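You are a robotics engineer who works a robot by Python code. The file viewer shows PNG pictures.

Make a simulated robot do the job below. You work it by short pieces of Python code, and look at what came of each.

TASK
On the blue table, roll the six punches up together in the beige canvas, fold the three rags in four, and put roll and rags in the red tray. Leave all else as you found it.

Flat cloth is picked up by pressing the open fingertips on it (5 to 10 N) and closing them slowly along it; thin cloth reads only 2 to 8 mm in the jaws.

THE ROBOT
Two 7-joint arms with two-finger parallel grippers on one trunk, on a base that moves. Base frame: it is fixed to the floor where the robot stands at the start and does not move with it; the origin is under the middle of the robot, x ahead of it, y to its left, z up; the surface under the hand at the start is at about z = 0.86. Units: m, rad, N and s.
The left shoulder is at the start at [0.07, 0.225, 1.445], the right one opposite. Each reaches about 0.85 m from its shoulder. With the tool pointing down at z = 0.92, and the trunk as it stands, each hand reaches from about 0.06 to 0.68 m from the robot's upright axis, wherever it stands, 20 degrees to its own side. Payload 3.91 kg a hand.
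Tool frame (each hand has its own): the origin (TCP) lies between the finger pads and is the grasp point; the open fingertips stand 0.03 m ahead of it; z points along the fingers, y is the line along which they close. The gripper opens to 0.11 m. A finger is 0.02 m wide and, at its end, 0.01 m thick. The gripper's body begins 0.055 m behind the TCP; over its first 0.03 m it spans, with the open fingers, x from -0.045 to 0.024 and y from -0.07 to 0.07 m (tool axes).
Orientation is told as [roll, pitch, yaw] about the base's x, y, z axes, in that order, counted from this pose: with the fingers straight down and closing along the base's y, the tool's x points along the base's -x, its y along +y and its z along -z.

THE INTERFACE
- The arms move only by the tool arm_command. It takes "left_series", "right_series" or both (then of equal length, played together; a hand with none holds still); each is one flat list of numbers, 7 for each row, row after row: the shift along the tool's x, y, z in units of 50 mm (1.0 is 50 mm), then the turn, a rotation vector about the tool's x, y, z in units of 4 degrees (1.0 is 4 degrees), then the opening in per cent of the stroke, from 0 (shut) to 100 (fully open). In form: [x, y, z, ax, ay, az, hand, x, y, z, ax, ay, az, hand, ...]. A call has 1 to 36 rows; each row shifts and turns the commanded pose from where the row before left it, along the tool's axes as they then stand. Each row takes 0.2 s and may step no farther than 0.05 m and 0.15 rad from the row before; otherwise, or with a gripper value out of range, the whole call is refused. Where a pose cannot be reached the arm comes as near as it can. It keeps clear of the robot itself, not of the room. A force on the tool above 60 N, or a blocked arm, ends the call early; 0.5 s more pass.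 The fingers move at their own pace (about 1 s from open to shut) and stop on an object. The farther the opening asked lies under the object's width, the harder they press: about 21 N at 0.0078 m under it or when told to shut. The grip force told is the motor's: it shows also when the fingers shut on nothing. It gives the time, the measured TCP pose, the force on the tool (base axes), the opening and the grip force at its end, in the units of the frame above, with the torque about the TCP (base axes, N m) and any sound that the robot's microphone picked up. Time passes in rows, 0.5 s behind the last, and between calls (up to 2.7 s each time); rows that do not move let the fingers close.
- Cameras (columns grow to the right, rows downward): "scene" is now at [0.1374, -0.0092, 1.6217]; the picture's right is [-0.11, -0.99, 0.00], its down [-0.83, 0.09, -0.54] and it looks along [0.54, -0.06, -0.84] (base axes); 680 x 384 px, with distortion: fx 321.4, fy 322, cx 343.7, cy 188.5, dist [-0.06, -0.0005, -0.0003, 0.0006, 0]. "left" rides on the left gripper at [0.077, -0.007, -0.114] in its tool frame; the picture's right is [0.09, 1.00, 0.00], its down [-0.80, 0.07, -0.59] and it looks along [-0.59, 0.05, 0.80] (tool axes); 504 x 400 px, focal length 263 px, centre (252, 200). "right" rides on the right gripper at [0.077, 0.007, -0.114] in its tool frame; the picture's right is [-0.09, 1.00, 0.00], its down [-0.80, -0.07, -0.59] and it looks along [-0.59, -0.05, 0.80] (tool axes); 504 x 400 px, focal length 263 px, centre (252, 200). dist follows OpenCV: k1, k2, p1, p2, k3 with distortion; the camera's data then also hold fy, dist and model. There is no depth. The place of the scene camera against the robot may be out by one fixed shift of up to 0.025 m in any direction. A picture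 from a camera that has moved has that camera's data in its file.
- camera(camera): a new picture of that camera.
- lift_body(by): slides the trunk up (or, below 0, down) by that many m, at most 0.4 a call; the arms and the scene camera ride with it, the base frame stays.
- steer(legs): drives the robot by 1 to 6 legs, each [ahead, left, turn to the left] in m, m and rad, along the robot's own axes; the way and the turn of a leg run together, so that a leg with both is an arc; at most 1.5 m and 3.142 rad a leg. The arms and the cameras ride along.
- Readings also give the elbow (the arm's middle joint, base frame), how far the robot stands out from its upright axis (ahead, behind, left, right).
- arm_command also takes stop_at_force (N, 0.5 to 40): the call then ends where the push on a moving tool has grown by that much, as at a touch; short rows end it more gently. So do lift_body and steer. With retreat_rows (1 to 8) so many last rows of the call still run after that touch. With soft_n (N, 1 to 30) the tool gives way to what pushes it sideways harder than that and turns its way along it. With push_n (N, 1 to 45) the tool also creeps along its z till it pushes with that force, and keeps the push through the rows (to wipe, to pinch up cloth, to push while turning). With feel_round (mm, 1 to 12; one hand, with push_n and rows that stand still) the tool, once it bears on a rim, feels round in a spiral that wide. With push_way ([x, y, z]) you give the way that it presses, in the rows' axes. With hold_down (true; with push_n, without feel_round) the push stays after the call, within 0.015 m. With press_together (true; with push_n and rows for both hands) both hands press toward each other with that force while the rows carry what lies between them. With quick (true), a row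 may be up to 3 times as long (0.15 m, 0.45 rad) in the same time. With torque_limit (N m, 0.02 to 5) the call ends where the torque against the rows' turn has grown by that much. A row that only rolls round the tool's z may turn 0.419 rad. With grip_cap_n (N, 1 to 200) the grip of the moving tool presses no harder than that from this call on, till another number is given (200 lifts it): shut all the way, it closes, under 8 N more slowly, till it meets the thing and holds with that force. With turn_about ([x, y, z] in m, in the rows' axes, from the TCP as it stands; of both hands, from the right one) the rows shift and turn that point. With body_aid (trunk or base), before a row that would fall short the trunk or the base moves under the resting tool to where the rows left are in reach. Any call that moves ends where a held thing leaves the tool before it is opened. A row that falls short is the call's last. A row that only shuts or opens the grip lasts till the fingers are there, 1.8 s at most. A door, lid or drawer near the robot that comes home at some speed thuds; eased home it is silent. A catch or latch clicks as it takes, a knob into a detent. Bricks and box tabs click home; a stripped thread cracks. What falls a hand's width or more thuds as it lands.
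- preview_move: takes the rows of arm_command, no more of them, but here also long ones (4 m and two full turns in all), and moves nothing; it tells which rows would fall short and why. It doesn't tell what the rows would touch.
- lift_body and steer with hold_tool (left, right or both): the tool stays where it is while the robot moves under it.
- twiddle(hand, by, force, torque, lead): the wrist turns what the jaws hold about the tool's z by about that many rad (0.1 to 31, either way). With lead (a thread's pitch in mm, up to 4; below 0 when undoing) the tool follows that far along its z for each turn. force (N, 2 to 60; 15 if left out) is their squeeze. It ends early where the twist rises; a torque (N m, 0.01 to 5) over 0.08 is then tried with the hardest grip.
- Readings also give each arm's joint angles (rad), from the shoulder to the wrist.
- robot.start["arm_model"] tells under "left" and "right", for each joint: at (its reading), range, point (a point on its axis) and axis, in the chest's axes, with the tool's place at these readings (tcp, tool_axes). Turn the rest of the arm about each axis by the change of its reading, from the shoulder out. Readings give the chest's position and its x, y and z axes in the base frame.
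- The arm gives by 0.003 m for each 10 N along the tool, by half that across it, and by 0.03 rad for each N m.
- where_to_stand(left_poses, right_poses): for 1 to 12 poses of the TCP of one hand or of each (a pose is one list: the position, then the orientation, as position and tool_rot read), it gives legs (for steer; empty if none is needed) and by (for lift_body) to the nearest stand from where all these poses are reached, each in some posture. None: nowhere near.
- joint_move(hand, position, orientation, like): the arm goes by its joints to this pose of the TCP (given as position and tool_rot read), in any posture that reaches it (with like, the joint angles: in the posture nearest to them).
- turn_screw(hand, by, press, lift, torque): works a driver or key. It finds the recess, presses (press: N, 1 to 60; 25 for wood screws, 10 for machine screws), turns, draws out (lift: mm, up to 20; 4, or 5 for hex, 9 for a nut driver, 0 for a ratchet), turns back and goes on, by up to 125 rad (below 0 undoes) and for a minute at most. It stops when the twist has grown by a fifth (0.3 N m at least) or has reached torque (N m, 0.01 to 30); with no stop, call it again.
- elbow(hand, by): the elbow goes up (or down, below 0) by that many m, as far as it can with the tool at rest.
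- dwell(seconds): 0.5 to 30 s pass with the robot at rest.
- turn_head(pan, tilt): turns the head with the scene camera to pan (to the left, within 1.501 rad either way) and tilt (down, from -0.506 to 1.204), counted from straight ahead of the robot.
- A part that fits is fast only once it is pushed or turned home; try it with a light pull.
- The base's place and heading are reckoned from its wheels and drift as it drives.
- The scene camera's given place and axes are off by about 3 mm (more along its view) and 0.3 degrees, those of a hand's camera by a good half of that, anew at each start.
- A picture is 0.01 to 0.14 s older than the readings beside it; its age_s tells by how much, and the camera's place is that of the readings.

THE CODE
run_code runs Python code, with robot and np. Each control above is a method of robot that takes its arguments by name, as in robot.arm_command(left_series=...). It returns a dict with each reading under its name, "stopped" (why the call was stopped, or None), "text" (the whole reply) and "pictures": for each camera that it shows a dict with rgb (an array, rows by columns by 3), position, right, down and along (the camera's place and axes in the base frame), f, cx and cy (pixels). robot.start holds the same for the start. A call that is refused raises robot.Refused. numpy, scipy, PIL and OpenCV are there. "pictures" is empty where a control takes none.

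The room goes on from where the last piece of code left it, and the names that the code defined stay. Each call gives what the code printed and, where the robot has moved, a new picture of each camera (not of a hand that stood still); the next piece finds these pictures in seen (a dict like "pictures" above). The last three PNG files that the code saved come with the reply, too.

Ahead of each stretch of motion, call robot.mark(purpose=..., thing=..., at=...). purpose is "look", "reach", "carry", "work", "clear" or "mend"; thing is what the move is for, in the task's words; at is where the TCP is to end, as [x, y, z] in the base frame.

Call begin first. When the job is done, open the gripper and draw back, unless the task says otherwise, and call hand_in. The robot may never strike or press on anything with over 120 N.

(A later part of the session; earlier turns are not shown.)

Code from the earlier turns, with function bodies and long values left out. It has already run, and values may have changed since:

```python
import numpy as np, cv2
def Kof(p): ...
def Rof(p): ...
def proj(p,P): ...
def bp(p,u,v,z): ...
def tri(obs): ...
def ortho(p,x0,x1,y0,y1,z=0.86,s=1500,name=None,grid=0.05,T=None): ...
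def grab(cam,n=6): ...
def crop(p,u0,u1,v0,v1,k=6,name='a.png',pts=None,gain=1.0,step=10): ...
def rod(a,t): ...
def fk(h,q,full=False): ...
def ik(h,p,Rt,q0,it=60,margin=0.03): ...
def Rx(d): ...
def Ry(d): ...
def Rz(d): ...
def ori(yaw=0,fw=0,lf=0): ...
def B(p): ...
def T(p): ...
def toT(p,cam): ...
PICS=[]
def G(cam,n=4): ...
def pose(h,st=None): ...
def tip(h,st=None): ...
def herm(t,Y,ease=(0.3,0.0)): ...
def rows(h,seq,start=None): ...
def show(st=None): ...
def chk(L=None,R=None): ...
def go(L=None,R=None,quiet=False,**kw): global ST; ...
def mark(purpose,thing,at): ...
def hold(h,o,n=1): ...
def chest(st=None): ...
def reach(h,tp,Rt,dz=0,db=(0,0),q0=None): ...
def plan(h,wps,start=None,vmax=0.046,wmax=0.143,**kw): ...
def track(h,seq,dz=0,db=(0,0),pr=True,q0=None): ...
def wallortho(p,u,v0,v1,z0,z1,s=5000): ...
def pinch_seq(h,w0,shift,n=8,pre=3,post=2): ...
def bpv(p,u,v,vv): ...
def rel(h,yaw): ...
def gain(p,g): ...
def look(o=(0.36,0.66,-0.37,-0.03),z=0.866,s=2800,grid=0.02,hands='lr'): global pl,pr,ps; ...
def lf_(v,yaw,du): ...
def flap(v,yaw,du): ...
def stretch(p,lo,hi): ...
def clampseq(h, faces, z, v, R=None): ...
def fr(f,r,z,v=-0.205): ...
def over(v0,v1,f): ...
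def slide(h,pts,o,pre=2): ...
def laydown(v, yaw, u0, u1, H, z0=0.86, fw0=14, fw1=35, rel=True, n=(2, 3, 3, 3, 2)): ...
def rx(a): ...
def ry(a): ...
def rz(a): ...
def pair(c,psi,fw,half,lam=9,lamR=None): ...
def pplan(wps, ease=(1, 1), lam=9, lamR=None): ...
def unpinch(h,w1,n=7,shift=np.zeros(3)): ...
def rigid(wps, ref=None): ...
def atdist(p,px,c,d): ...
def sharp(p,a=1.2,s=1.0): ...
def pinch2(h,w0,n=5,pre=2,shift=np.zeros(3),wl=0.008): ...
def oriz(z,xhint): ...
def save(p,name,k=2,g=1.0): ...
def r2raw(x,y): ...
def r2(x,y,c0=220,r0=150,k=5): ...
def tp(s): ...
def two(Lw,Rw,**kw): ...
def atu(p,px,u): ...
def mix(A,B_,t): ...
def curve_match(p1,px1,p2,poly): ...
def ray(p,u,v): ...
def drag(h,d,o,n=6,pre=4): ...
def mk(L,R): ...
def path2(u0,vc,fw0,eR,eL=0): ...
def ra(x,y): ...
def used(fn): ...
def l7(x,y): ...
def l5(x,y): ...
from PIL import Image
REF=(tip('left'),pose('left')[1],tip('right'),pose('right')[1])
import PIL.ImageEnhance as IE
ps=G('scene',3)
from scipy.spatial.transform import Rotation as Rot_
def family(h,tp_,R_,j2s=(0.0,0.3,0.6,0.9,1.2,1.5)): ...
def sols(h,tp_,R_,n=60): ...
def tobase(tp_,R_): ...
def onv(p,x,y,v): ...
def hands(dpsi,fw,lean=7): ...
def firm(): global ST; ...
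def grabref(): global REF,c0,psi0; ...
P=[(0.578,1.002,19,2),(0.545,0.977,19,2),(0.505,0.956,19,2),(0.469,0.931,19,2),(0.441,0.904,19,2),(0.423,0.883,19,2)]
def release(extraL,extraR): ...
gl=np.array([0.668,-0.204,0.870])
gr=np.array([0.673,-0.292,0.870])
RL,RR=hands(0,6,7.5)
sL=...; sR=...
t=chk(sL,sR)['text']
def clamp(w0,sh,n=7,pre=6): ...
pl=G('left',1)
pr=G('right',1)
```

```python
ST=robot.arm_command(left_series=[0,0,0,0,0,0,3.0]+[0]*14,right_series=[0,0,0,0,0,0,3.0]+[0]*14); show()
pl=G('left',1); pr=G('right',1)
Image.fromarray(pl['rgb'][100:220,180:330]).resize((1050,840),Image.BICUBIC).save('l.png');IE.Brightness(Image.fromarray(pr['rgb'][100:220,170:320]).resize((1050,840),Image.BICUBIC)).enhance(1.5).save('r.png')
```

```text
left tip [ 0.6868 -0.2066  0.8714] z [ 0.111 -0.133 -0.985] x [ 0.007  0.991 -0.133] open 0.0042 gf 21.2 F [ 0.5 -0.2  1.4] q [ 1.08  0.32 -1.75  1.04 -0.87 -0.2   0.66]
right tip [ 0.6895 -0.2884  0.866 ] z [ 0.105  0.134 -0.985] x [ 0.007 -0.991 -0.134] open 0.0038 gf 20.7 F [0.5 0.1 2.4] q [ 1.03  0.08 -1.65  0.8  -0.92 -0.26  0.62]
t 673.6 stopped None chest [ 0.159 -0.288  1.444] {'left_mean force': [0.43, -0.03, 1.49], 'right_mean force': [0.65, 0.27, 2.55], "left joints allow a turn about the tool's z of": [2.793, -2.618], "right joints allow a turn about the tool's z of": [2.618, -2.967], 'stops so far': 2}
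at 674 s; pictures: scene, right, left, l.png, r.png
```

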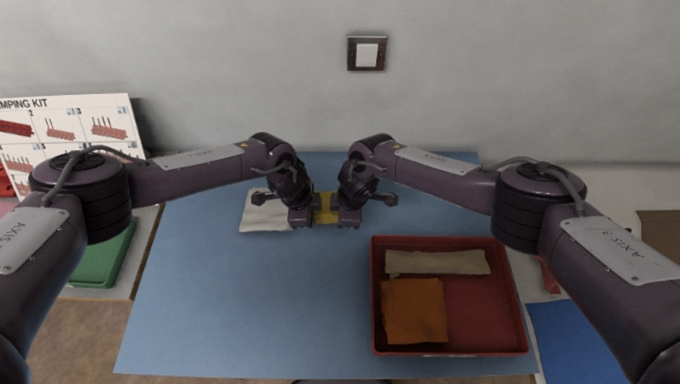

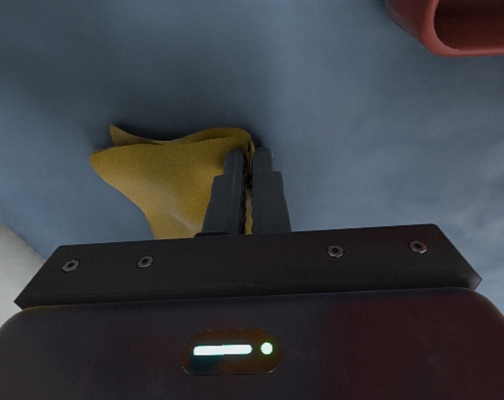

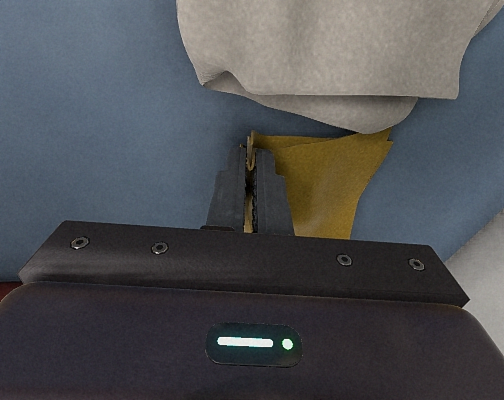

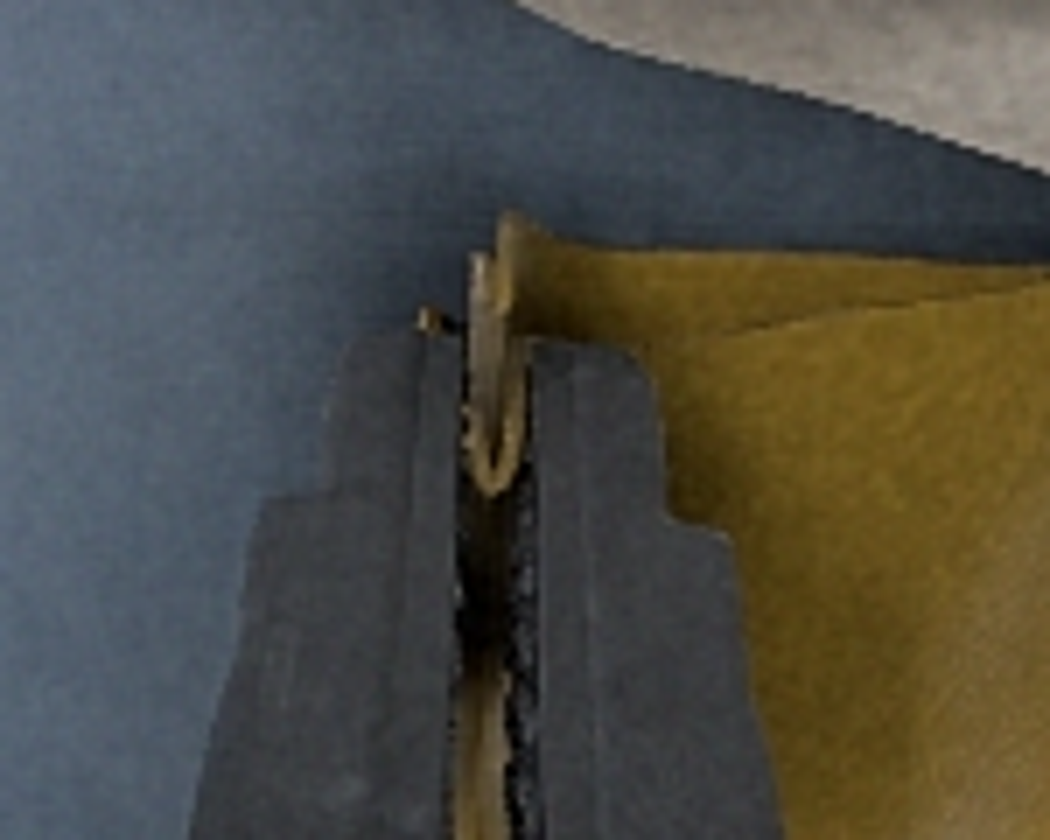

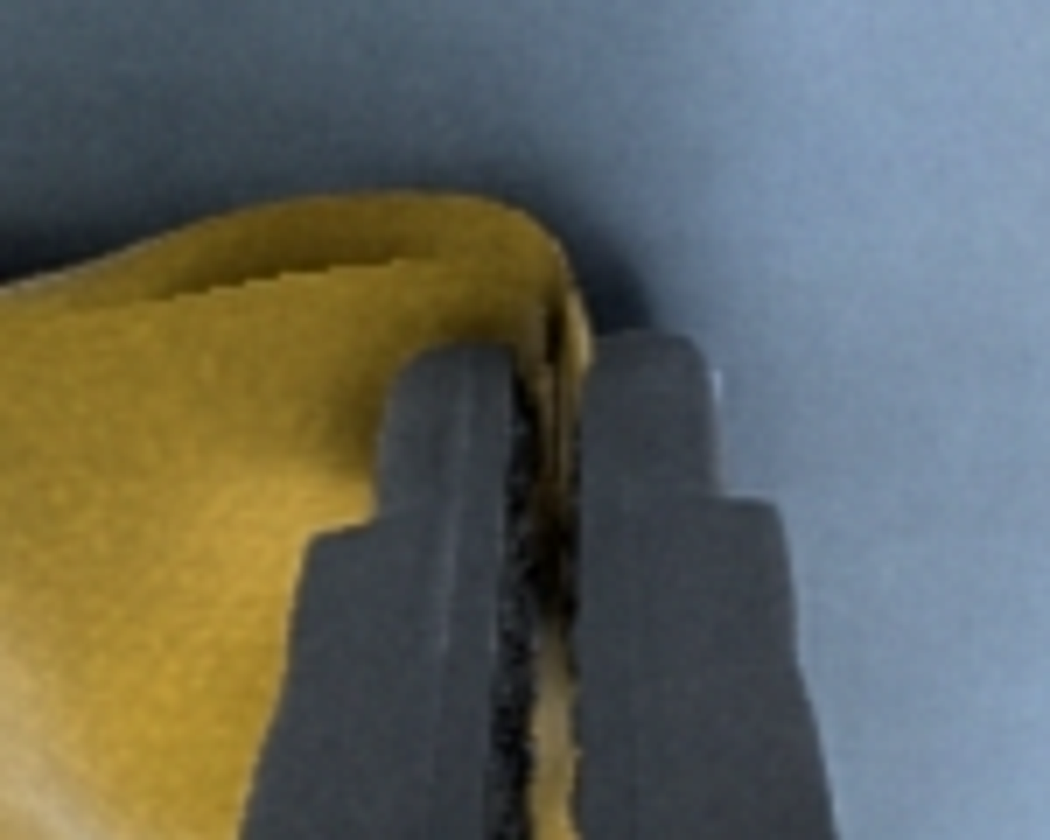

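```python
grabref()
a_=REF[0].copy(); a_[2]=REF[2][2]+0.002; a_[1]+=0.002; REF=(a_,REF[1],REF[2],REF[3]); c0=(REF[0]+REF[2])/2
DP=-1.5; VT=-0.451
W=[(c0+np.array([0.004,-0.004,0.035]),0,2,0,0.0,3,0,0),(np.array([0.70,-0.28,0.975]),DP,12,0,0.0,4,0,0),(np.array([0.665,-0.33,1.033]),DP,17,0,0.0,3,0,0),(np.array([0.595,-0.425,1.036]),DP,19,0,0.0,4,0,0),(np.array([0.58,VT,1.03]),DP,19,0,0.0,3,0,0)]
W2=[(np.array([u,VT,z]),DP,f,0,0.0,n,0,0) for u,z,f,n in P]
sL,sR=two(*rigid(W+W2,REF))
t=chk(sL,sR)['text']
for h,s in (('left',sL),('right',sR)): print(np.round(np.array(track(h,s,pr=False))[:,5].min(),2))
if 'short' not in t:
    sL,sR=two(*rigid(W,REF))
    mark('carry','yellow rag',(0.425,VT,0.92))
    go(sL,sR)
    look(o=(0.32,0.85,-0.72,0.0),z=0.87,s=1500,hands='lr')
```

```text
[ 0.6881 -0.2475  0.8687] 91.9 0.082
left 29 rows; max step 0.035 m 0.053 rad
right 29 rows; max step 0.035 m 0.053 rad
every row is in reach
-1.07
-0.77
left tip [ 0.5769 -0.4091  1.0203] z [ 0.41  -0.131 -0.903] x [ 0.071  0.991 -0.112] open 0.0042 gf 21.4 F [-0.8 -1.3 -3.5] q [ 1.16  0.01 -1.66  1.56 -1.26 -0.82  1.37]
right tip [ 0.5779 -0.4942  1.0232] z [ 0.419  0.129 -0.899] x [ 0.021 -0.991 -0.133] open 0.0036 gf 21.1 F [-0.5 -0.1  1.3] q [ 1.06  1.21 -1.63  2.17 -0.73 -0.65  0.64]
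t 678.2 stopped None chest [ 0.158 -0.291  1.443] {"left joints allow a turn about the tool's z of": [2.793, -2.793], "right joints allow a turn about the tool's z of": [2.443, -2.793], 'stops so far': 2}
at 678 s; pictures: scene, right, left, o.png, l.png, r.png
```

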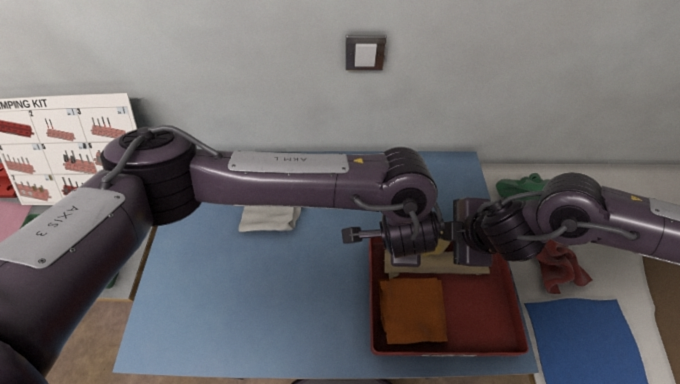

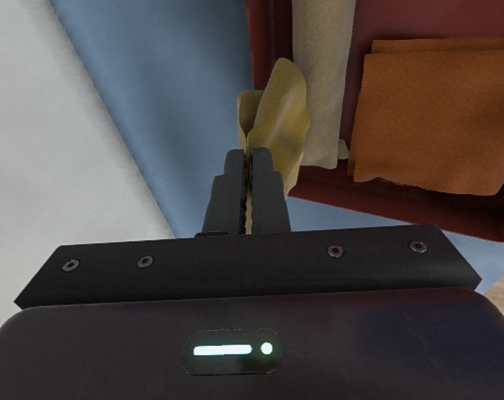

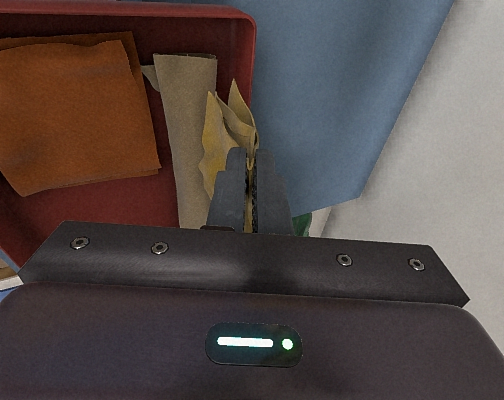

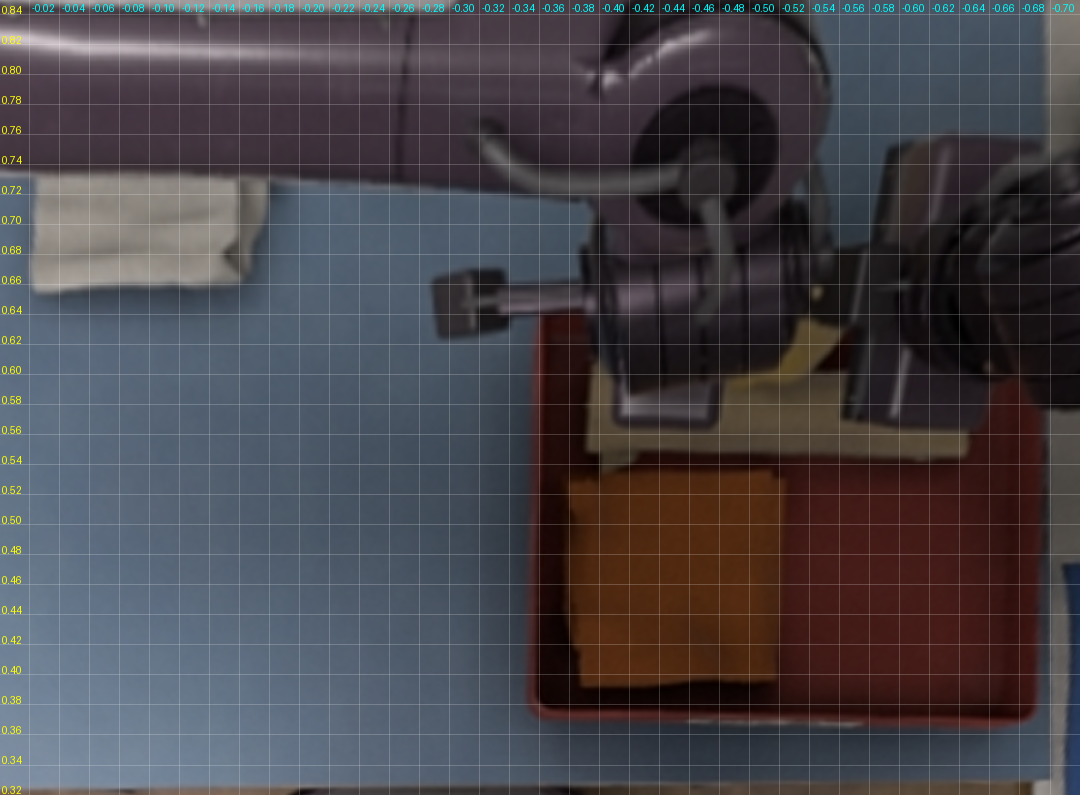

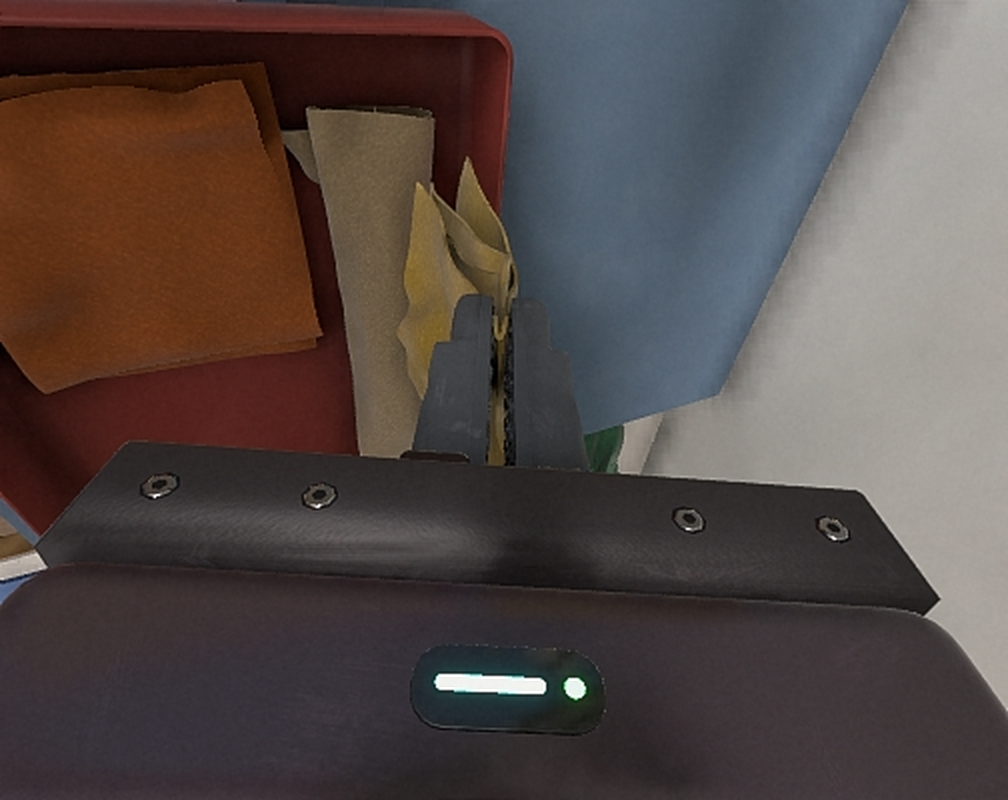

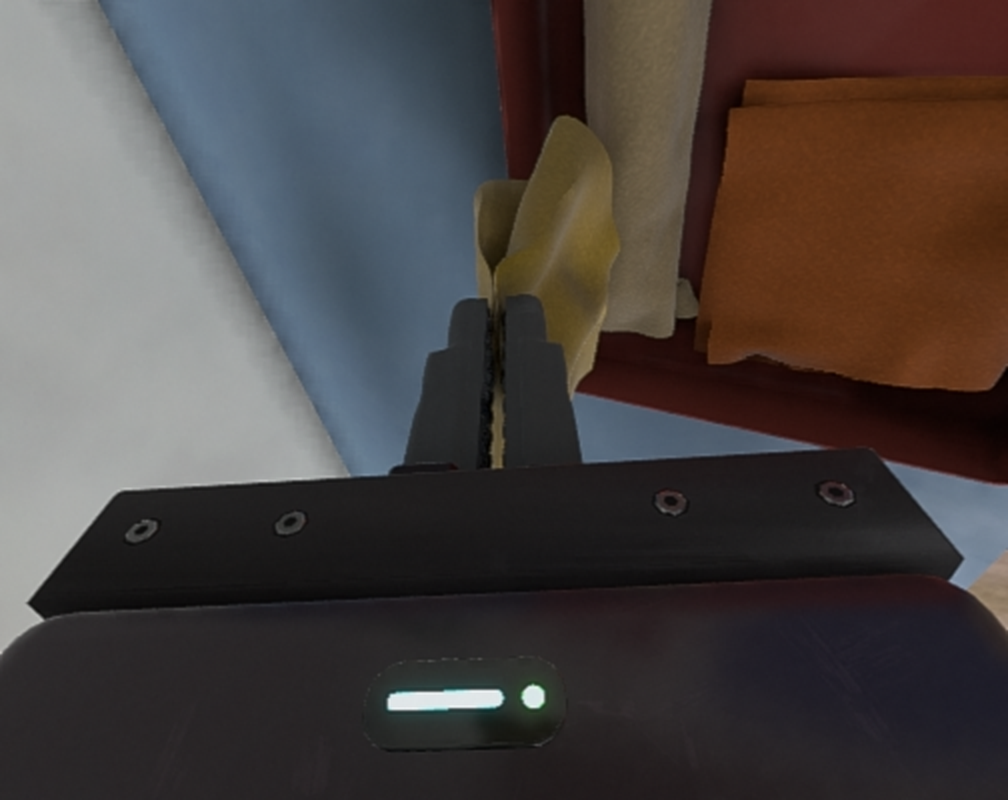

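```python
print(tri([(pl,200,165),(pr,310,123)])); print(tri([(pl,208,91),(pr,287,198)]))
for x,y in [(208,91),(216,91),(234,78)]: print([np.round(bp(pl,x,y,z),3) for z in (0.92,0.935)])
for x,y in [(283,58),(242,91)]: print([np.round(bp(pr,x,y,z),3) for z in (0.92,0.935)])
```

```text
(array([ 0.5659, -0.4722,  0.9317]), [array([ 0.6, -0. ]), array([ 0.7, -0. ])])
(array([ 0.5778, -0.3944,  0.9499]), [array([8. , 0.6]), array([5.7, 0.2])])
[array([ 0.58 , -0.406,  0.92 ]), array([ 0.576, -0.399,  0.935])]
[array([ 0.587, -0.406,  0.92 ]), array([ 0.583, -0.4  ,  0.935])]
[array([ 0.604, -0.397,  0.92 ]), array([ 0.598, -0.391,  0.935])]
[array([ 0.593, -0.521,  0.92 ]), array([ 0.588, -0.525,  0.935])]
[array([ 0.635, -0.492,  0.92 ]), array([ 0.627, -0.499,  0.935])]
at 678 s; pictures: none, as the robot has not moved
```

```python
VT=-0.451
P=[(0.575,0.985,19,2),(0.545,0.965,19,2),(0.508,0.950,19,2),(0.476,0.929,19,2),(0.451,0.907,20,2),(0.434,0.889,22,2)]
W2=[(np.array([u,VT,z]),DP,f,0,0.0,n,0,0) for u,z,f,n in P]
sL,sR=two(*rigid(W2,REF))
t=chk(sL,sR)['text']
if 'short' not in t:
    go(sL,sR)
    look(o=(0.32,0.70,-0.72,-0.30),z=0.875,s=2400,hands='lr')
```

```text
left 12 rows; max step 0.021 m 0.018 rad
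right 12 rows; max step 0.021 m 0.018 rad
every row is in reach
left tip [ 0.434  -0.4091  0.8889] z [ 0.472 -0.133 -0.871] x [ 0.085  0.991 -0.105] open 0.0042 gf 21.4 F [-0.3 -2.  -1.9] q [ 0.91 -0.11 -2.08  1.51 -0.88 -1.13  1.4 ]
right tip [ 0.4346 -0.4925  0.8882] z [ 0.473  0.133 -0.871] x [ 0.033 -0.99  -0.134] open 0.0036 gf 21.2 F [ 1.3 -0.8  1.4] q [ 0.66  1.13 -2.08  2.05  0.46 -0.74 -0.11]
t 681.3 stopped None chest [ 0.156 -0.291  1.444] {"left joints allow a turn about the tool's z of": [0.698, -2.618], "right joints allow a turn about the tool's z of": [2.618, -2.793], 'stops so far': 2}
at 681 s; pictures: scene, right, left, o.png, l.png, r.png
```

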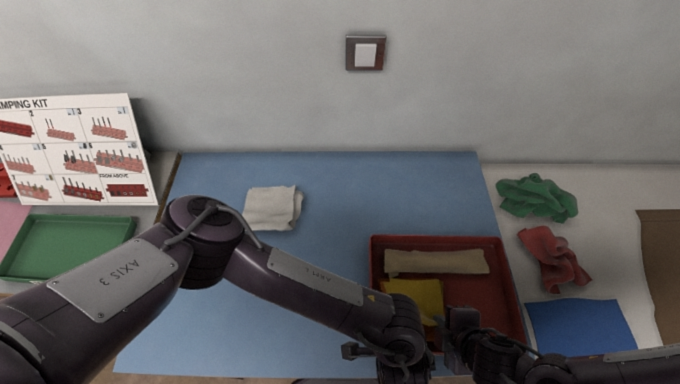

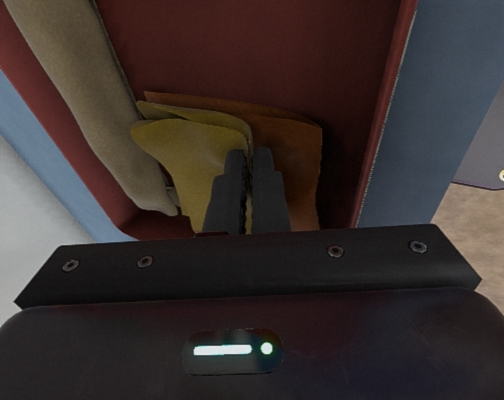

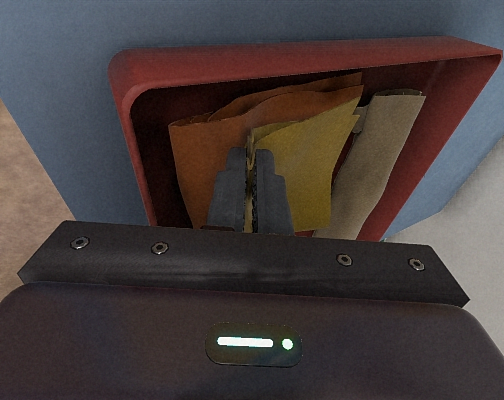

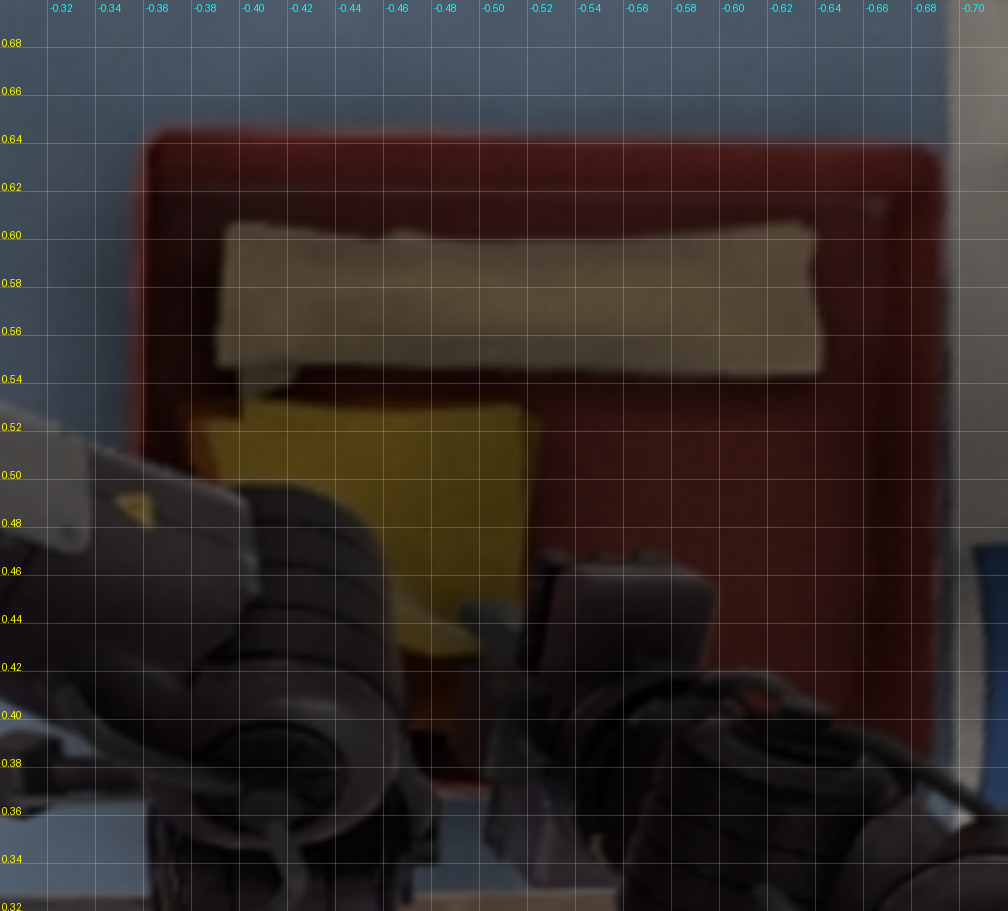

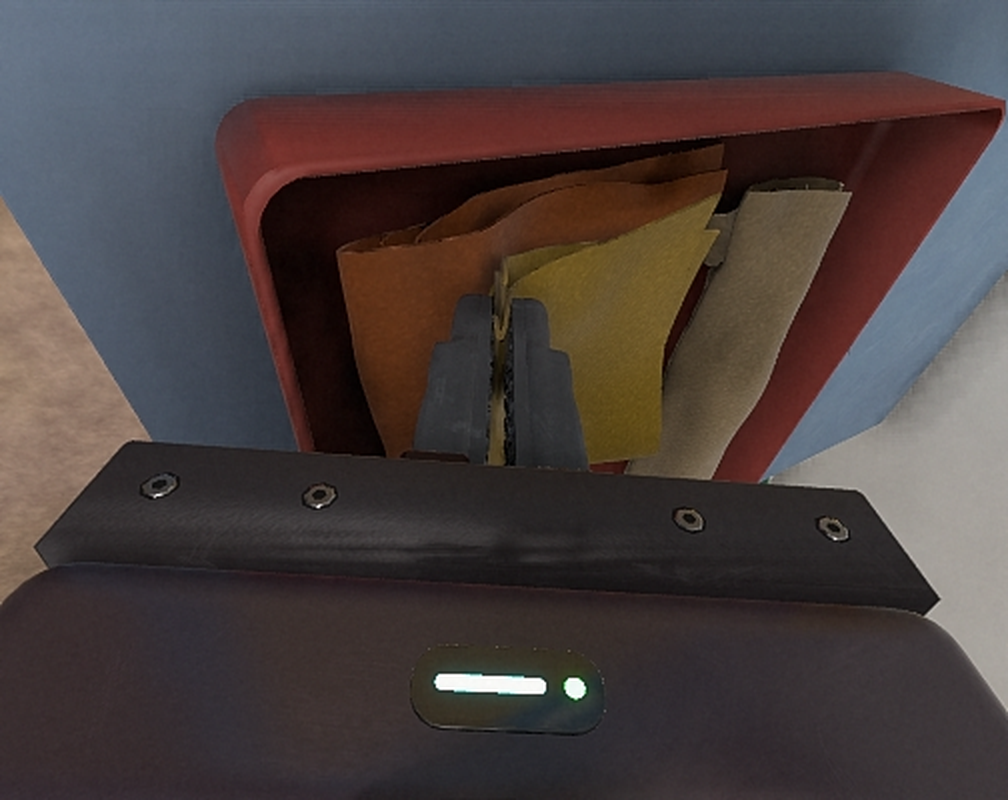

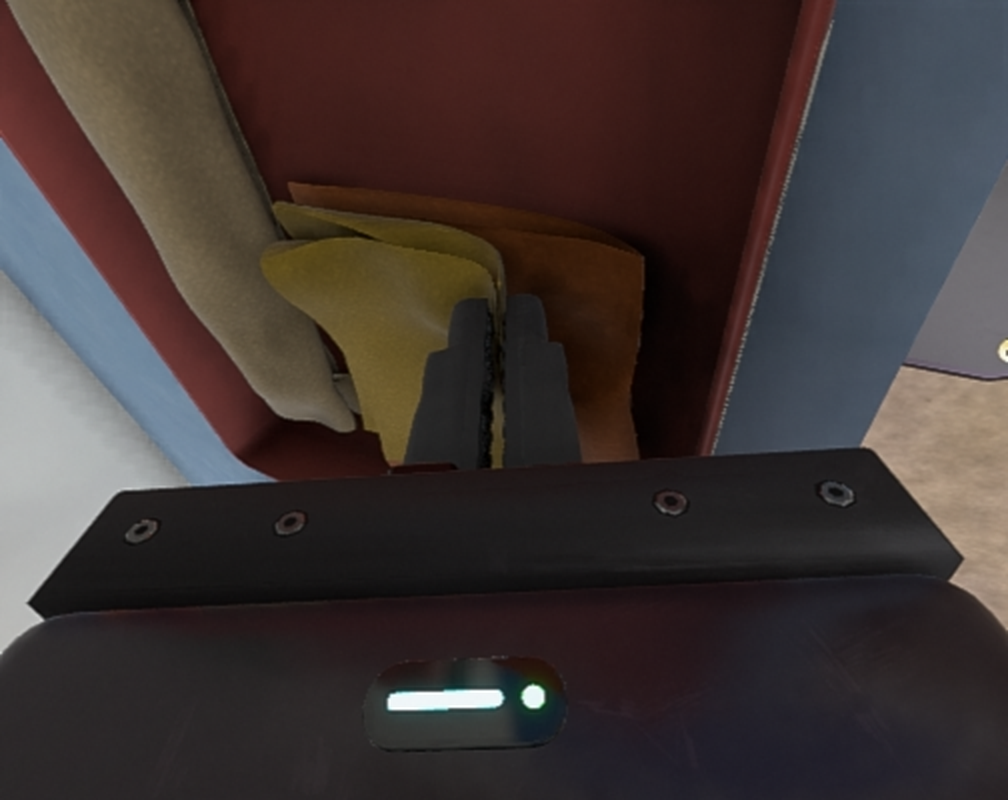

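```python
tl,Rl=tip('left'),pose('left')[1]; tr_,Rr=tip('right'),pose('right')[1]
A=lambda t0,R_:[(t0,R_,0.02,2),(t0+np.array([-.016,0,.010]),R_,0.02,2),(t0+np.array([-.026,0.0,.03]),R_,0.02,1),(t0+np.array([-.024,0.0,.065]),R_,0.025,2)]
RL,RR=hands(0,6,7); RLm,RRm=hands(0,16,7.5)
gl=np.array([0.668,-0.042,0.925]); gr=np.array([0.670,-0.140,0.925])
L2=[(np.array([0.49,-0.30,0.975]),RLm,0.035,4),(gl,RL,0.046,8)]; R2=[(np.array([0.49,-0.395,0.975]),RRm,0.035,4),(gr,RR,0.046,8)]
sL,sR=two(A(tl,Rl)+L2,A(tr_,Rr)+R2)
t=chk(sL,sR)['text']
for h,s in (('left',sL),('right',sR)): print(np.round(np.array(track(h,s,pr=False))[[6,10,-1]],2))
if 'short' not in t:
    mark('clear','yellow rag',(0.41,VT,0.98))
    go(sL[:7],sR[:7],quiet=True)
    mark('reach','white rag',(0.669,-0.09,0.895))
    go(*two(L2,R2))
    look(o=(0.32,0.85,-0.72,0.0),z=0.87,s=1500,hands='lr')
```

```text
left 20 rows; max step 0.046 m 0.078 rad
right 20 rows; max step 0.043 m 0.072 rad
right hand would fall short: row 20 (row 20: the arm would meet the robot's body; short by 0.009 m and 0.0 rad; the last pose is in reach with the trunk moved by -0.05 m; with body_aid the robot looks for a place from which the rows are in reach)
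[[ 0.71 -0.03 -1.75  1.67 -1.32 -1.38  1.5   0.14]
 [ 0.85  0.4  -1.53  1.9  -1.28 -0.95  1.29  0.04]
 [ 1.    0.79 -1.45  1.31 -1.02 -0.23  0.4   0.01]]
[[ 0.68  1.29 -2.12  2.29  0.54 -0.8  -0.26  0.02]
 [ 0.88  0.86 -1.58  2.13 -0.99 -0.86  0.98  0.14]
 [ 0.98 -0.37 -1.2   0.37 -0.98 -0.63  0.38  0.23]]
at 681 s; pictures: scene
```

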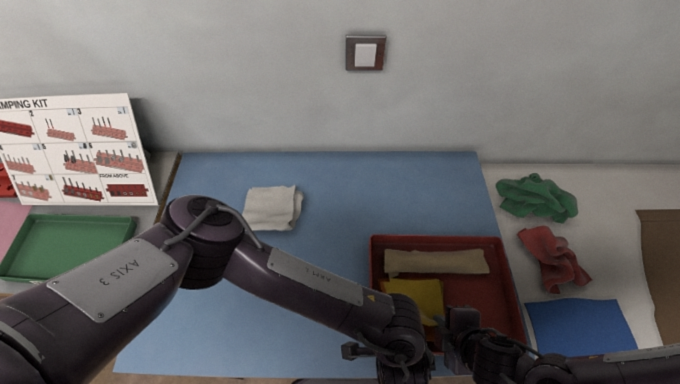

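```python
for dz in (0.08,0.11,0.14):
    L3=L2[:1]+[(gl+np.array([0,0,dz]),RL,0.046,8),(np.array([0.668,-0.042,0.863+dz]),RL,0.046,2),(np.array([0.688,-0.042,0.860+dz]),RL,0.046,1)]
    R3=R2[:1]+[(gr+np.array([0,0,dz]),RR,0.046,8),(np.array([0.670,-0.138,0.863+dz]),RR,0.046,2),(np.array([0.690,-0.136,0.860+dz]),RR,0.046,1)]
    sL,sR=two(A(tl,Rl)+L3,A(tr_,Rr)+R3)
    print(dz); t=chk(sL,sR)['text']
    for h,s in (('left',sL),('right',sR)): print(np.round(np.array(track(h,s,pr=False))[[14,-4,-1]],2))
```

```text
0.08
left 24 rows; max step 0.046 m 0.078 rad
right 24 rows; max step 0.043 m 0.072 rad
right hand would fall short: row 23, 24 (row 23: the arm would meet the robot's body; short by 0.018 m and 0.0 rad; the last pose is in reach with the trunk moved by -0.1 m; with body_aid the robot looks for a place from which the rows are in reach)
[[ 0.98  0.77 -1.42  1.85 -1.18 -0.55  0.91  0.03]
 [ 1.09  0.88 -1.37  1.49 -1.21 -0.23  0.52  0.09]
 [ 1.03  0.75 -1.42  1.25 -1.07 -0.22  0.39  0.02]]
[[ 1.01  0.32 -1.45  1.61 -1.3  -0.65  1.13  0.05]
 [ 1.18 -0.27 -1.44  0.67 -1.24 -0.42  0.83  0.03]
 [ 0.87 -0.37 -0.77  0.43 -0.75 -1.   -0.06  0.3 ]]
0.11
left 24 rows; max step 0.046 m 0.078 rad
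right 24 rows; max step 0.043 m 0.072 rad
right hand would fall short: row 24 (row 24: the arm would meet the robot's body; short by 0.017 m and 0.0 rad; the last pose is in reach with the trunk moved by -0.05 m; with body_aid the robot looks for a place from which the rows are in reach)
[[ 1.    0.77 -1.41  1.88 -1.22 -0.53  0.94  0.03]
 [ 1.13  0.9  -1.33  1.54 -1.29 -0.22  0.56  0.09]
 [ 1.06  0.79 -1.39  1.32 -1.14 -0.22  0.43  0.01]]
[[ 1.03  0.32 -1.43  1.63 -1.34 -0.63  1.17  0.05]
 [ 1.23 -0.25 -1.41  0.74 -1.31 -0.42  0.89  0.02]
 [ 1.02 -0.37 -1.    0.4  -1.03 -0.79  0.3   0.25]]
0.14
left 24 rows; max step 0.046 m 0.078 rad
right 24 rows; max step 0.043 m 0.072 rad
right hand would fall short: row 24 (row 24: the arm would meet the robot's body; short by 0.005 m and 0.0 rad; the last pose is in reach with the trunk moved by -0.05 m; with body_aid the robot looks for a place from which the rows are in reach)
[[ 1.02  0.78 -1.39  1.9  -1.26 -0.52  0.98  0.03]
 [ 1.17  0.91 -1.3   1.58 -1.36 -0.2   0.6   0.09]
 [ 1.1   0.82 -1.36  1.38 -1.21 -0.22  0.47  0.01]]
[[ 1.05  0.32 -1.42  1.65 -1.38 -0.62  1.2   0.06]
 [ 1.28 -0.24 -1.38  0.79 -1.38 -0.4   0.95  0.02]
 [ 1.17 -0.37 -1.34  0.44 -1.19 -0.46  0.64  0.29]]
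at 681 s; pictures: scene
```

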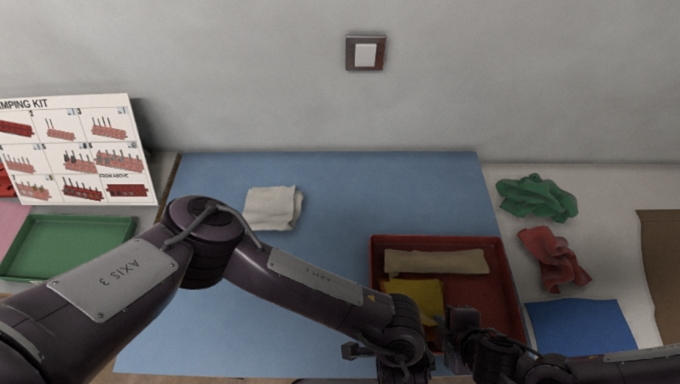

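```python
print(type(PICS),len(PICS))
ks=list(PICS.keys())[-12:] if isinstance(PICS,dict) else None
print(ks)
if ks is None:
    for i,p in enumerate(PICS[-60:]):
        pass
    print([(p.get('cam'),round(p.get('t',0))) for p in PICS[-40:]])
print(ST['stands out'],ST['robot x, y, heading'])
```

```text
<class 'list'> 412
None
[('right', 616), ('scene', 620), ('left', 620), ('right', 620), ('scene', 626), ('left', 626), ('right', 626), ('scene', 629), ('right', 629), ('scene', 631), ('right', 631), ('scene', 635), ('right', 635), ('left', 638), ('right', 638), ('left', 642), ('right', 642), ('left', 645), ('right', 645), ('scene', 649), ('left', 649), ('right', 649), ('scene', 654), ('left', 654), ('right', 654), ('scene', 665), ('left', 665), ('right', 665), ('left', 666), ('right', 666), ('left', 671), ('right', 671), ('left', 674), ('right', 674), ('scene', 678), ('left', 678), ('right', 678), ('scene', 681), ('left', 681), ('right', 681)]
[0.38, 0.26, 0.28, 0.57] [0.2391, -0.2211, 0.354]
at 681 s; pictures: none, as the robot has not moved
```

```python
sel=[p for p in PICS if (p.get('cam'),round(p.get('t',0))) in (('right',626),('right',620),('left',654),('scene',681))]
for i,p in enumerate(sel): print(p['cam'],p['t'],np.round(p['position'],3))
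p626=[p for p in sel if p['cam']=='right' and round(p['t'])==626][0]
print('foot',np.round(bp(p626,430,22,0.0),3),np.round(bp(p626,437,3,0.0),3))
IE.Brightness(Image.fromarray(p626['rgb'][0:260,360:504]).resize((576,1040),Image.BICUBIC)).enhance(1.5).save('a.png')
sc=[p for p in PICS if p['cam']=='scene']
print([(round(p['t']),np.round(p['position'][:2],2).tolist(),np.round(p['along'],2).tolist()) for p in sc[:8]])
IE.Brightness(Image.fromarray(sc[0]['rgb']).resize((1360,768),Image.BICUBIC)).enhance(1.3).save('b.png')
```

```text
right 619.6 [ 0.427 -0.272  1.1  ]
right 625.9 [ 0.536 -0.599  1.054]
left 653.7 [ 0.359 -0.314  1.004]
scene 681.3 [ 0.292 -0.297  1.615]
foot [-0.775 -0.443  0.   ] [-0.79  -0.513  0.   ]
[(4, [0.25, -0.25], [0.55, 0.0, -0.83]), (14, [0.25, -0.25], [0.55, 0.0, -0.83]), (22, [0.25, -0.25], [0.55, 0.0, -0.83]), (29, [0.25, -0.25], [0.55, 0.0, -0.83]), (38, [0.26, -0.25], [0.55, 0.0, -0.83]), (57, [0.25, -0.25], [0.55, 0.0, -0.83]), (66, [0.29, -0.29], [0.55, 0.0, -0.83]), (93, [0.29, -0.29], [0.55, 0.0, -0.83])]
at 681 s; pictures: a.png, b.png
```

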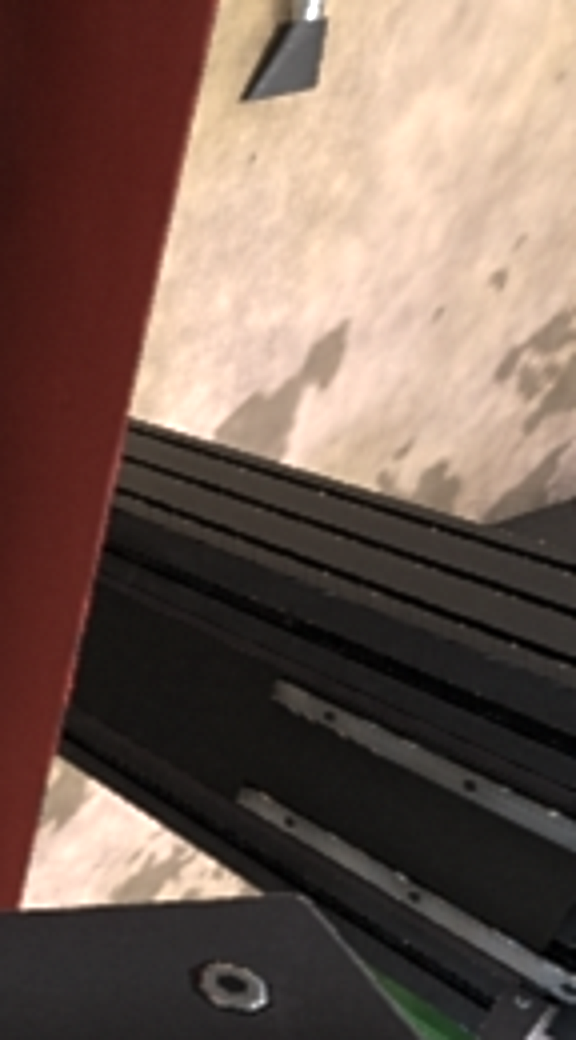

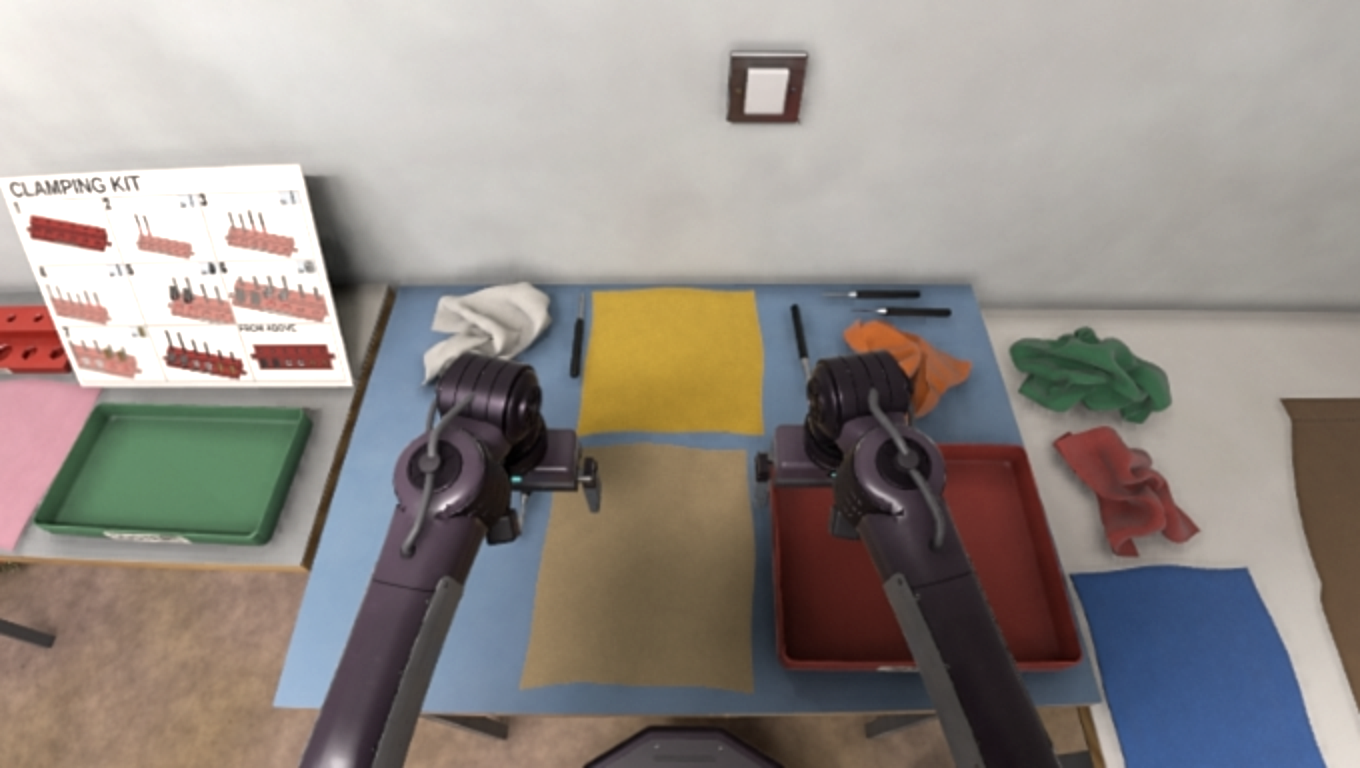

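```python
p0=sc[0]
for nm,(x,y,z) in dict(footL=(505,735,0.02),footL2=(430,718,0.02),footR=(866,735,0.02),footR2=(930,718,0.02),nb=(1085,760,0.02),nb2=(1055,758,0.02),baseF1=(645,728,0.25),baseF2=(718,728,0.25),baseL=(585,766,0.25),baseR=(783,766,0.25),nbtable=(1100,765,0.80),nbtable2=(1080,712,0.80)).items():
    print(nm,np.round(bp(p0,x/2,y/2,z),3))
IE.Brightness(Image.fromarray(sc[0]['rgb'][340:384,180:580]).resize((1600,176),Image.BICUBIC)).enhance(1.6).save('a.png')
IE.Brightness(Image.fromarray(ps['rgb'][340:384,180:580]).resize((1600,176),Image.BICUBIC)).enhance(1.6).save('b.png')
print([k for k in robot.start.keys()])
```

```text
footL [0.362 0.151 0.02 ]
footL2 [0.392 0.327 0.02 ]
footR [ 0.365 -0.649  0.02 ]
footR2 [ 0.397 -0.799  0.02 ]
nb [ 0.301 -1.133  0.02 ]
nb2 [ 0.308 -1.066  0.02 ]
baseF1 [ 0.362 -0.173  0.25 ]
baseF2 [ 0.363 -0.312  0.25 ]
baseL [ 0.296 -0.064  0.25 ]
baseR [ 0.298 -0.431  0.25 ]
nbtable [ 0.271 -0.72   0.8  ]
nbtable2 [ 0.327 -0.712  0.8  ]
['stopped', 'text', 'time', 'left_position', 'left_tool_rot', 'left_force', 'left_wrist_torque', 'left_opening', 'left_finger_force', 'left_joint angles', 'left_elbow', 'right_position', 'right_tool_rot', 'right_force', 'right_wrist_torque', 'right_opening', 'right_finger_force', 'right_joint angles', 'right_elbow', 'trunk travel left (down, up)', 'robot x, y, heading', 'stands out', 'chest position', 'chest axes', 'head pan, tilt', 'pictures', 'arm_model']
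at 681 s; pictures: a.png, b.png
```

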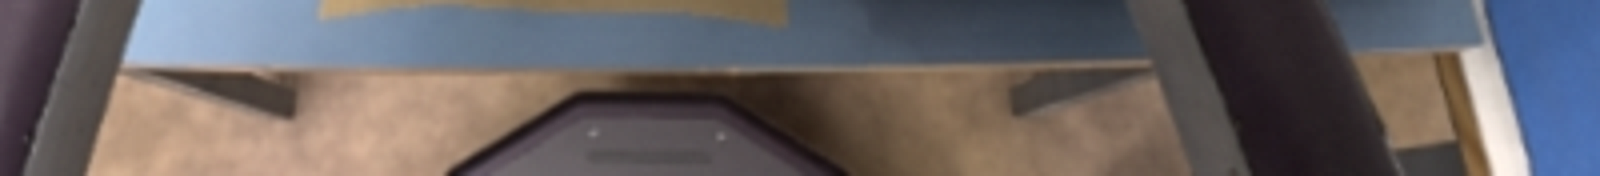

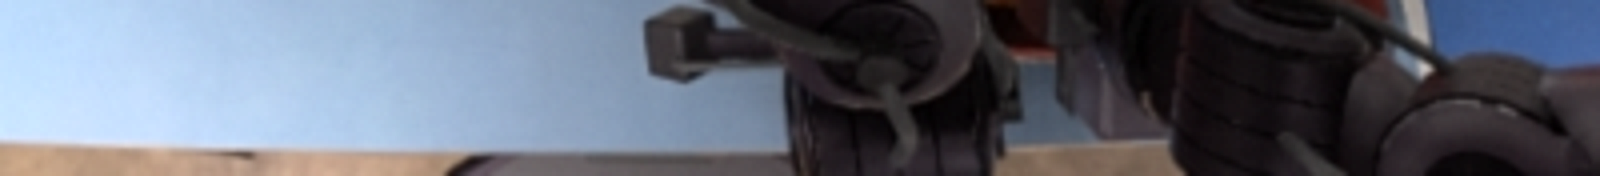

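```python
BA=np.array([0.148,-0.290,0.0])
def turned(W_,th,db=(0,0)):
    Z=Rot_.from_euler('z',-th,degrees=True).as_matrix()
    return [(BA+Z@(p-BA-np.array([db[0],db[1],0])),Z@R_,o,n) for p,R_,o,n in W_]
RLf,RRf=hands(0,25,7)
for th,db in ((16,(0,0)),(20,(0,0)),(0,(0,0.14))):
    L3=[(gl,RL,0.046,9),(np.array([0.668,-0.042,0.863]),RL,0.046,2),(np.array([0.688,-0.042,0.860]),RL,0.046,1)]
    R3=[(gr,RR,0.046,9),(np.array([0.670,-0.138,0.863]),RR,0.046,2),(np.array([0.690,-0.136,0.860]),RR,0.046,1)]
    sL,sR=two(A(tl,Rl)+L2[:1]+turned(L3,th,db),A(tr_,Rr)+R2[:1]+turned(R3,th,db))
    print(th,db); t=chk(sL,sR)['text']
    for h,s in (('left',sL),('right',sR)): print(np.round(np.array(track(h,s,pr=False))[[-1]],2))
for th in (-15,-20):
    L3=[(np.array([0.58,-0.55,1.03]),RLf,0.0,9),(np.array([0.425,-0.55,0.883]),RLf,0.0,6)]
    R3=[(np.array([0.58,-0.645,1.03]),RRf,0.0,9),(np.array([0.425,-0.645,0.883]),RRf,0.0,6)]
    sL,sR=two(A(tl,Rl)+turned(L3,th),A(tr_,Rr)+turned(R3,th))
    print(th); t=chk(sL,sR)['text']
    for h,s in (('left',sL),('right',sR)): print(np.round(np.array(track(h,s,pr=False))[[-7,-1]],2))
```

```text
16 (0, 0)
left 23 rows; max step 0.046 m 0.077 rad
right 23 rows; max step 0.043 m 0.072 rad
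every row is in reach
[[ 1.04  0.03 -1.6   0.38 -0.95 -0.03  0.04  0.19]]
[[ 0.97 -0.05 -1.49  0.53 -0.91 -0.35  0.69  0.24]]
20 (0, 0)
left 24 rows; max step 0.037 m 0.061 rad
right 24 rows; max step 0.034 m 0.057 rad
every row is in reach
[[ 1.07 -0.21 -2.24  0.17 -0.79  0.46  0.4   0.29]]
[[ 0.96  0.1  -1.47  0.7  -0.92 -0.39  0.76  0.09]]
0 (0, 0.14)
left 23 rows; max step 0.046 m 0.078 rad
right 23 rows; max step 0.043 m 0.072 rad
every row is in reach
[[ 0.95  0.34 -1.5   0.94 -0.93 -0.3   0.44  0.04]]
[[ 0.98 -0.02 -1.55  0.63 -0.93 -0.31  0.51  0.16]]
-15
left 23 rows; max step 0.042 m 0.058 rad
right 23 rows; max step 0.042 m 0.040 rad
left hand would fall short: row 23 (row 23: the arm would meet the robot's body; short by 0.017 m and 0.0 rad; the last pose is in reach with the trunk moved by -0.05 m; with body_aid the robot looks for a place from which the rows are in reach)
[[ 0.79 -0.16 -1.15  1.2  -1.26 -1.31  1.1   0.16]
 [ 0.67 -0.24 -1.71  1.1  -0.77 -1.21  1.16  0.01]]
[[ 1.21  1.16 -1.67  1.89 -0.72 -0.31  0.31  0.2 ]
 [ 0.84  1.26 -1.93  1.88 -0.08 -0.38 -0.03  0.  ]]
-20
left 23 rows; max step 0.042 m 0.072 rad
right 23 rows; max step 0.045 m 0.055 rad
every row is in reach
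[[ 0.7  -0.09 -1.02  1.29 -1.31 -1.42  1.11  0.22]
 [ 0.65 -0.15 -1.65  1.17 -0.78 -1.26  1.19  0.01]]
[[ 1.22  1.02 -1.66  1.82 -0.76 -0.31  0.31  0.17]
 [ 0.87  1.17 -1.9   1.84 -0.16 -0.38 -0.04  0.  ]]
at 681 s; pictures: scene
```

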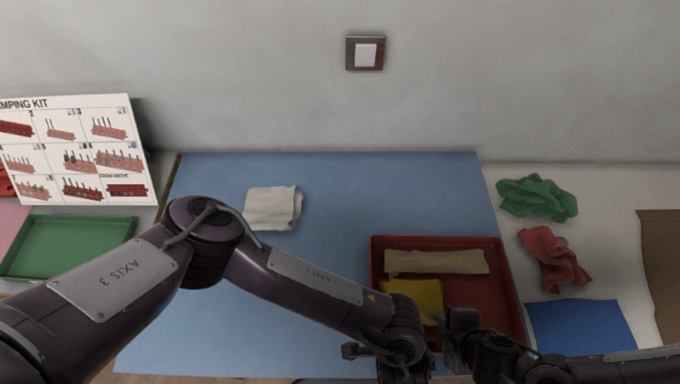

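```python
L2=[(np.array([0.46,-0.35,0.975]),RLm,0.04,4)]; R2=[(np.array([0.46,-0.445,0.975]),RRm,0.04,4)]
sL,sR=two(A(tl,Rl)+L2,A(tr_,Rr)+R2)
t=chk(sL,sR)['text']
if 'short' not in t:
    mark('clear','yellow rag',(0.46,-0.40,1.0))
    go(sL,sR)
    look(o=(0.32,0.70,-0.72,-0.30),z=0.875,s=2400,hands='lr')
```

```text
left 11 rows; max step 0.028 m 0.077 rad
right 11 rows; max step 0.025 m 0.072 rad
every row is in reach
left tip [ 0.46  -0.349  0.975] z [ 0.273 -0.126 -0.954] x [-0.007  0.991 -0.133] open 0.0396 gf 0.1 F [-0.1 -0.1 -2. ] q [ 0.26  0.16 -1.    1.81 -1.46 -1.44  0.95]
right tip [ 0.461  -0.4444  0.9748] z [ 0.276  0.125 -0.953] x [-0.002 -0.991 -0.131] open 0.0396 gf 0.0 F [ 0.7 -0.5  0. ] q [ 0.9   1.1  -1.72  2.26 -0.74 -0.84  0.78]
t 685.5 stopped None chest [ 0.156 -0.29   1.443] {"left joints allow a turn about the tool's z of": [3.84, -4.712], "right joints allow a turn about the tool's z of": [2.269, -4.014], 'stops so far': 2}
at 686 s; pictures: scene, right, left, o.png, l.png, r.png
```

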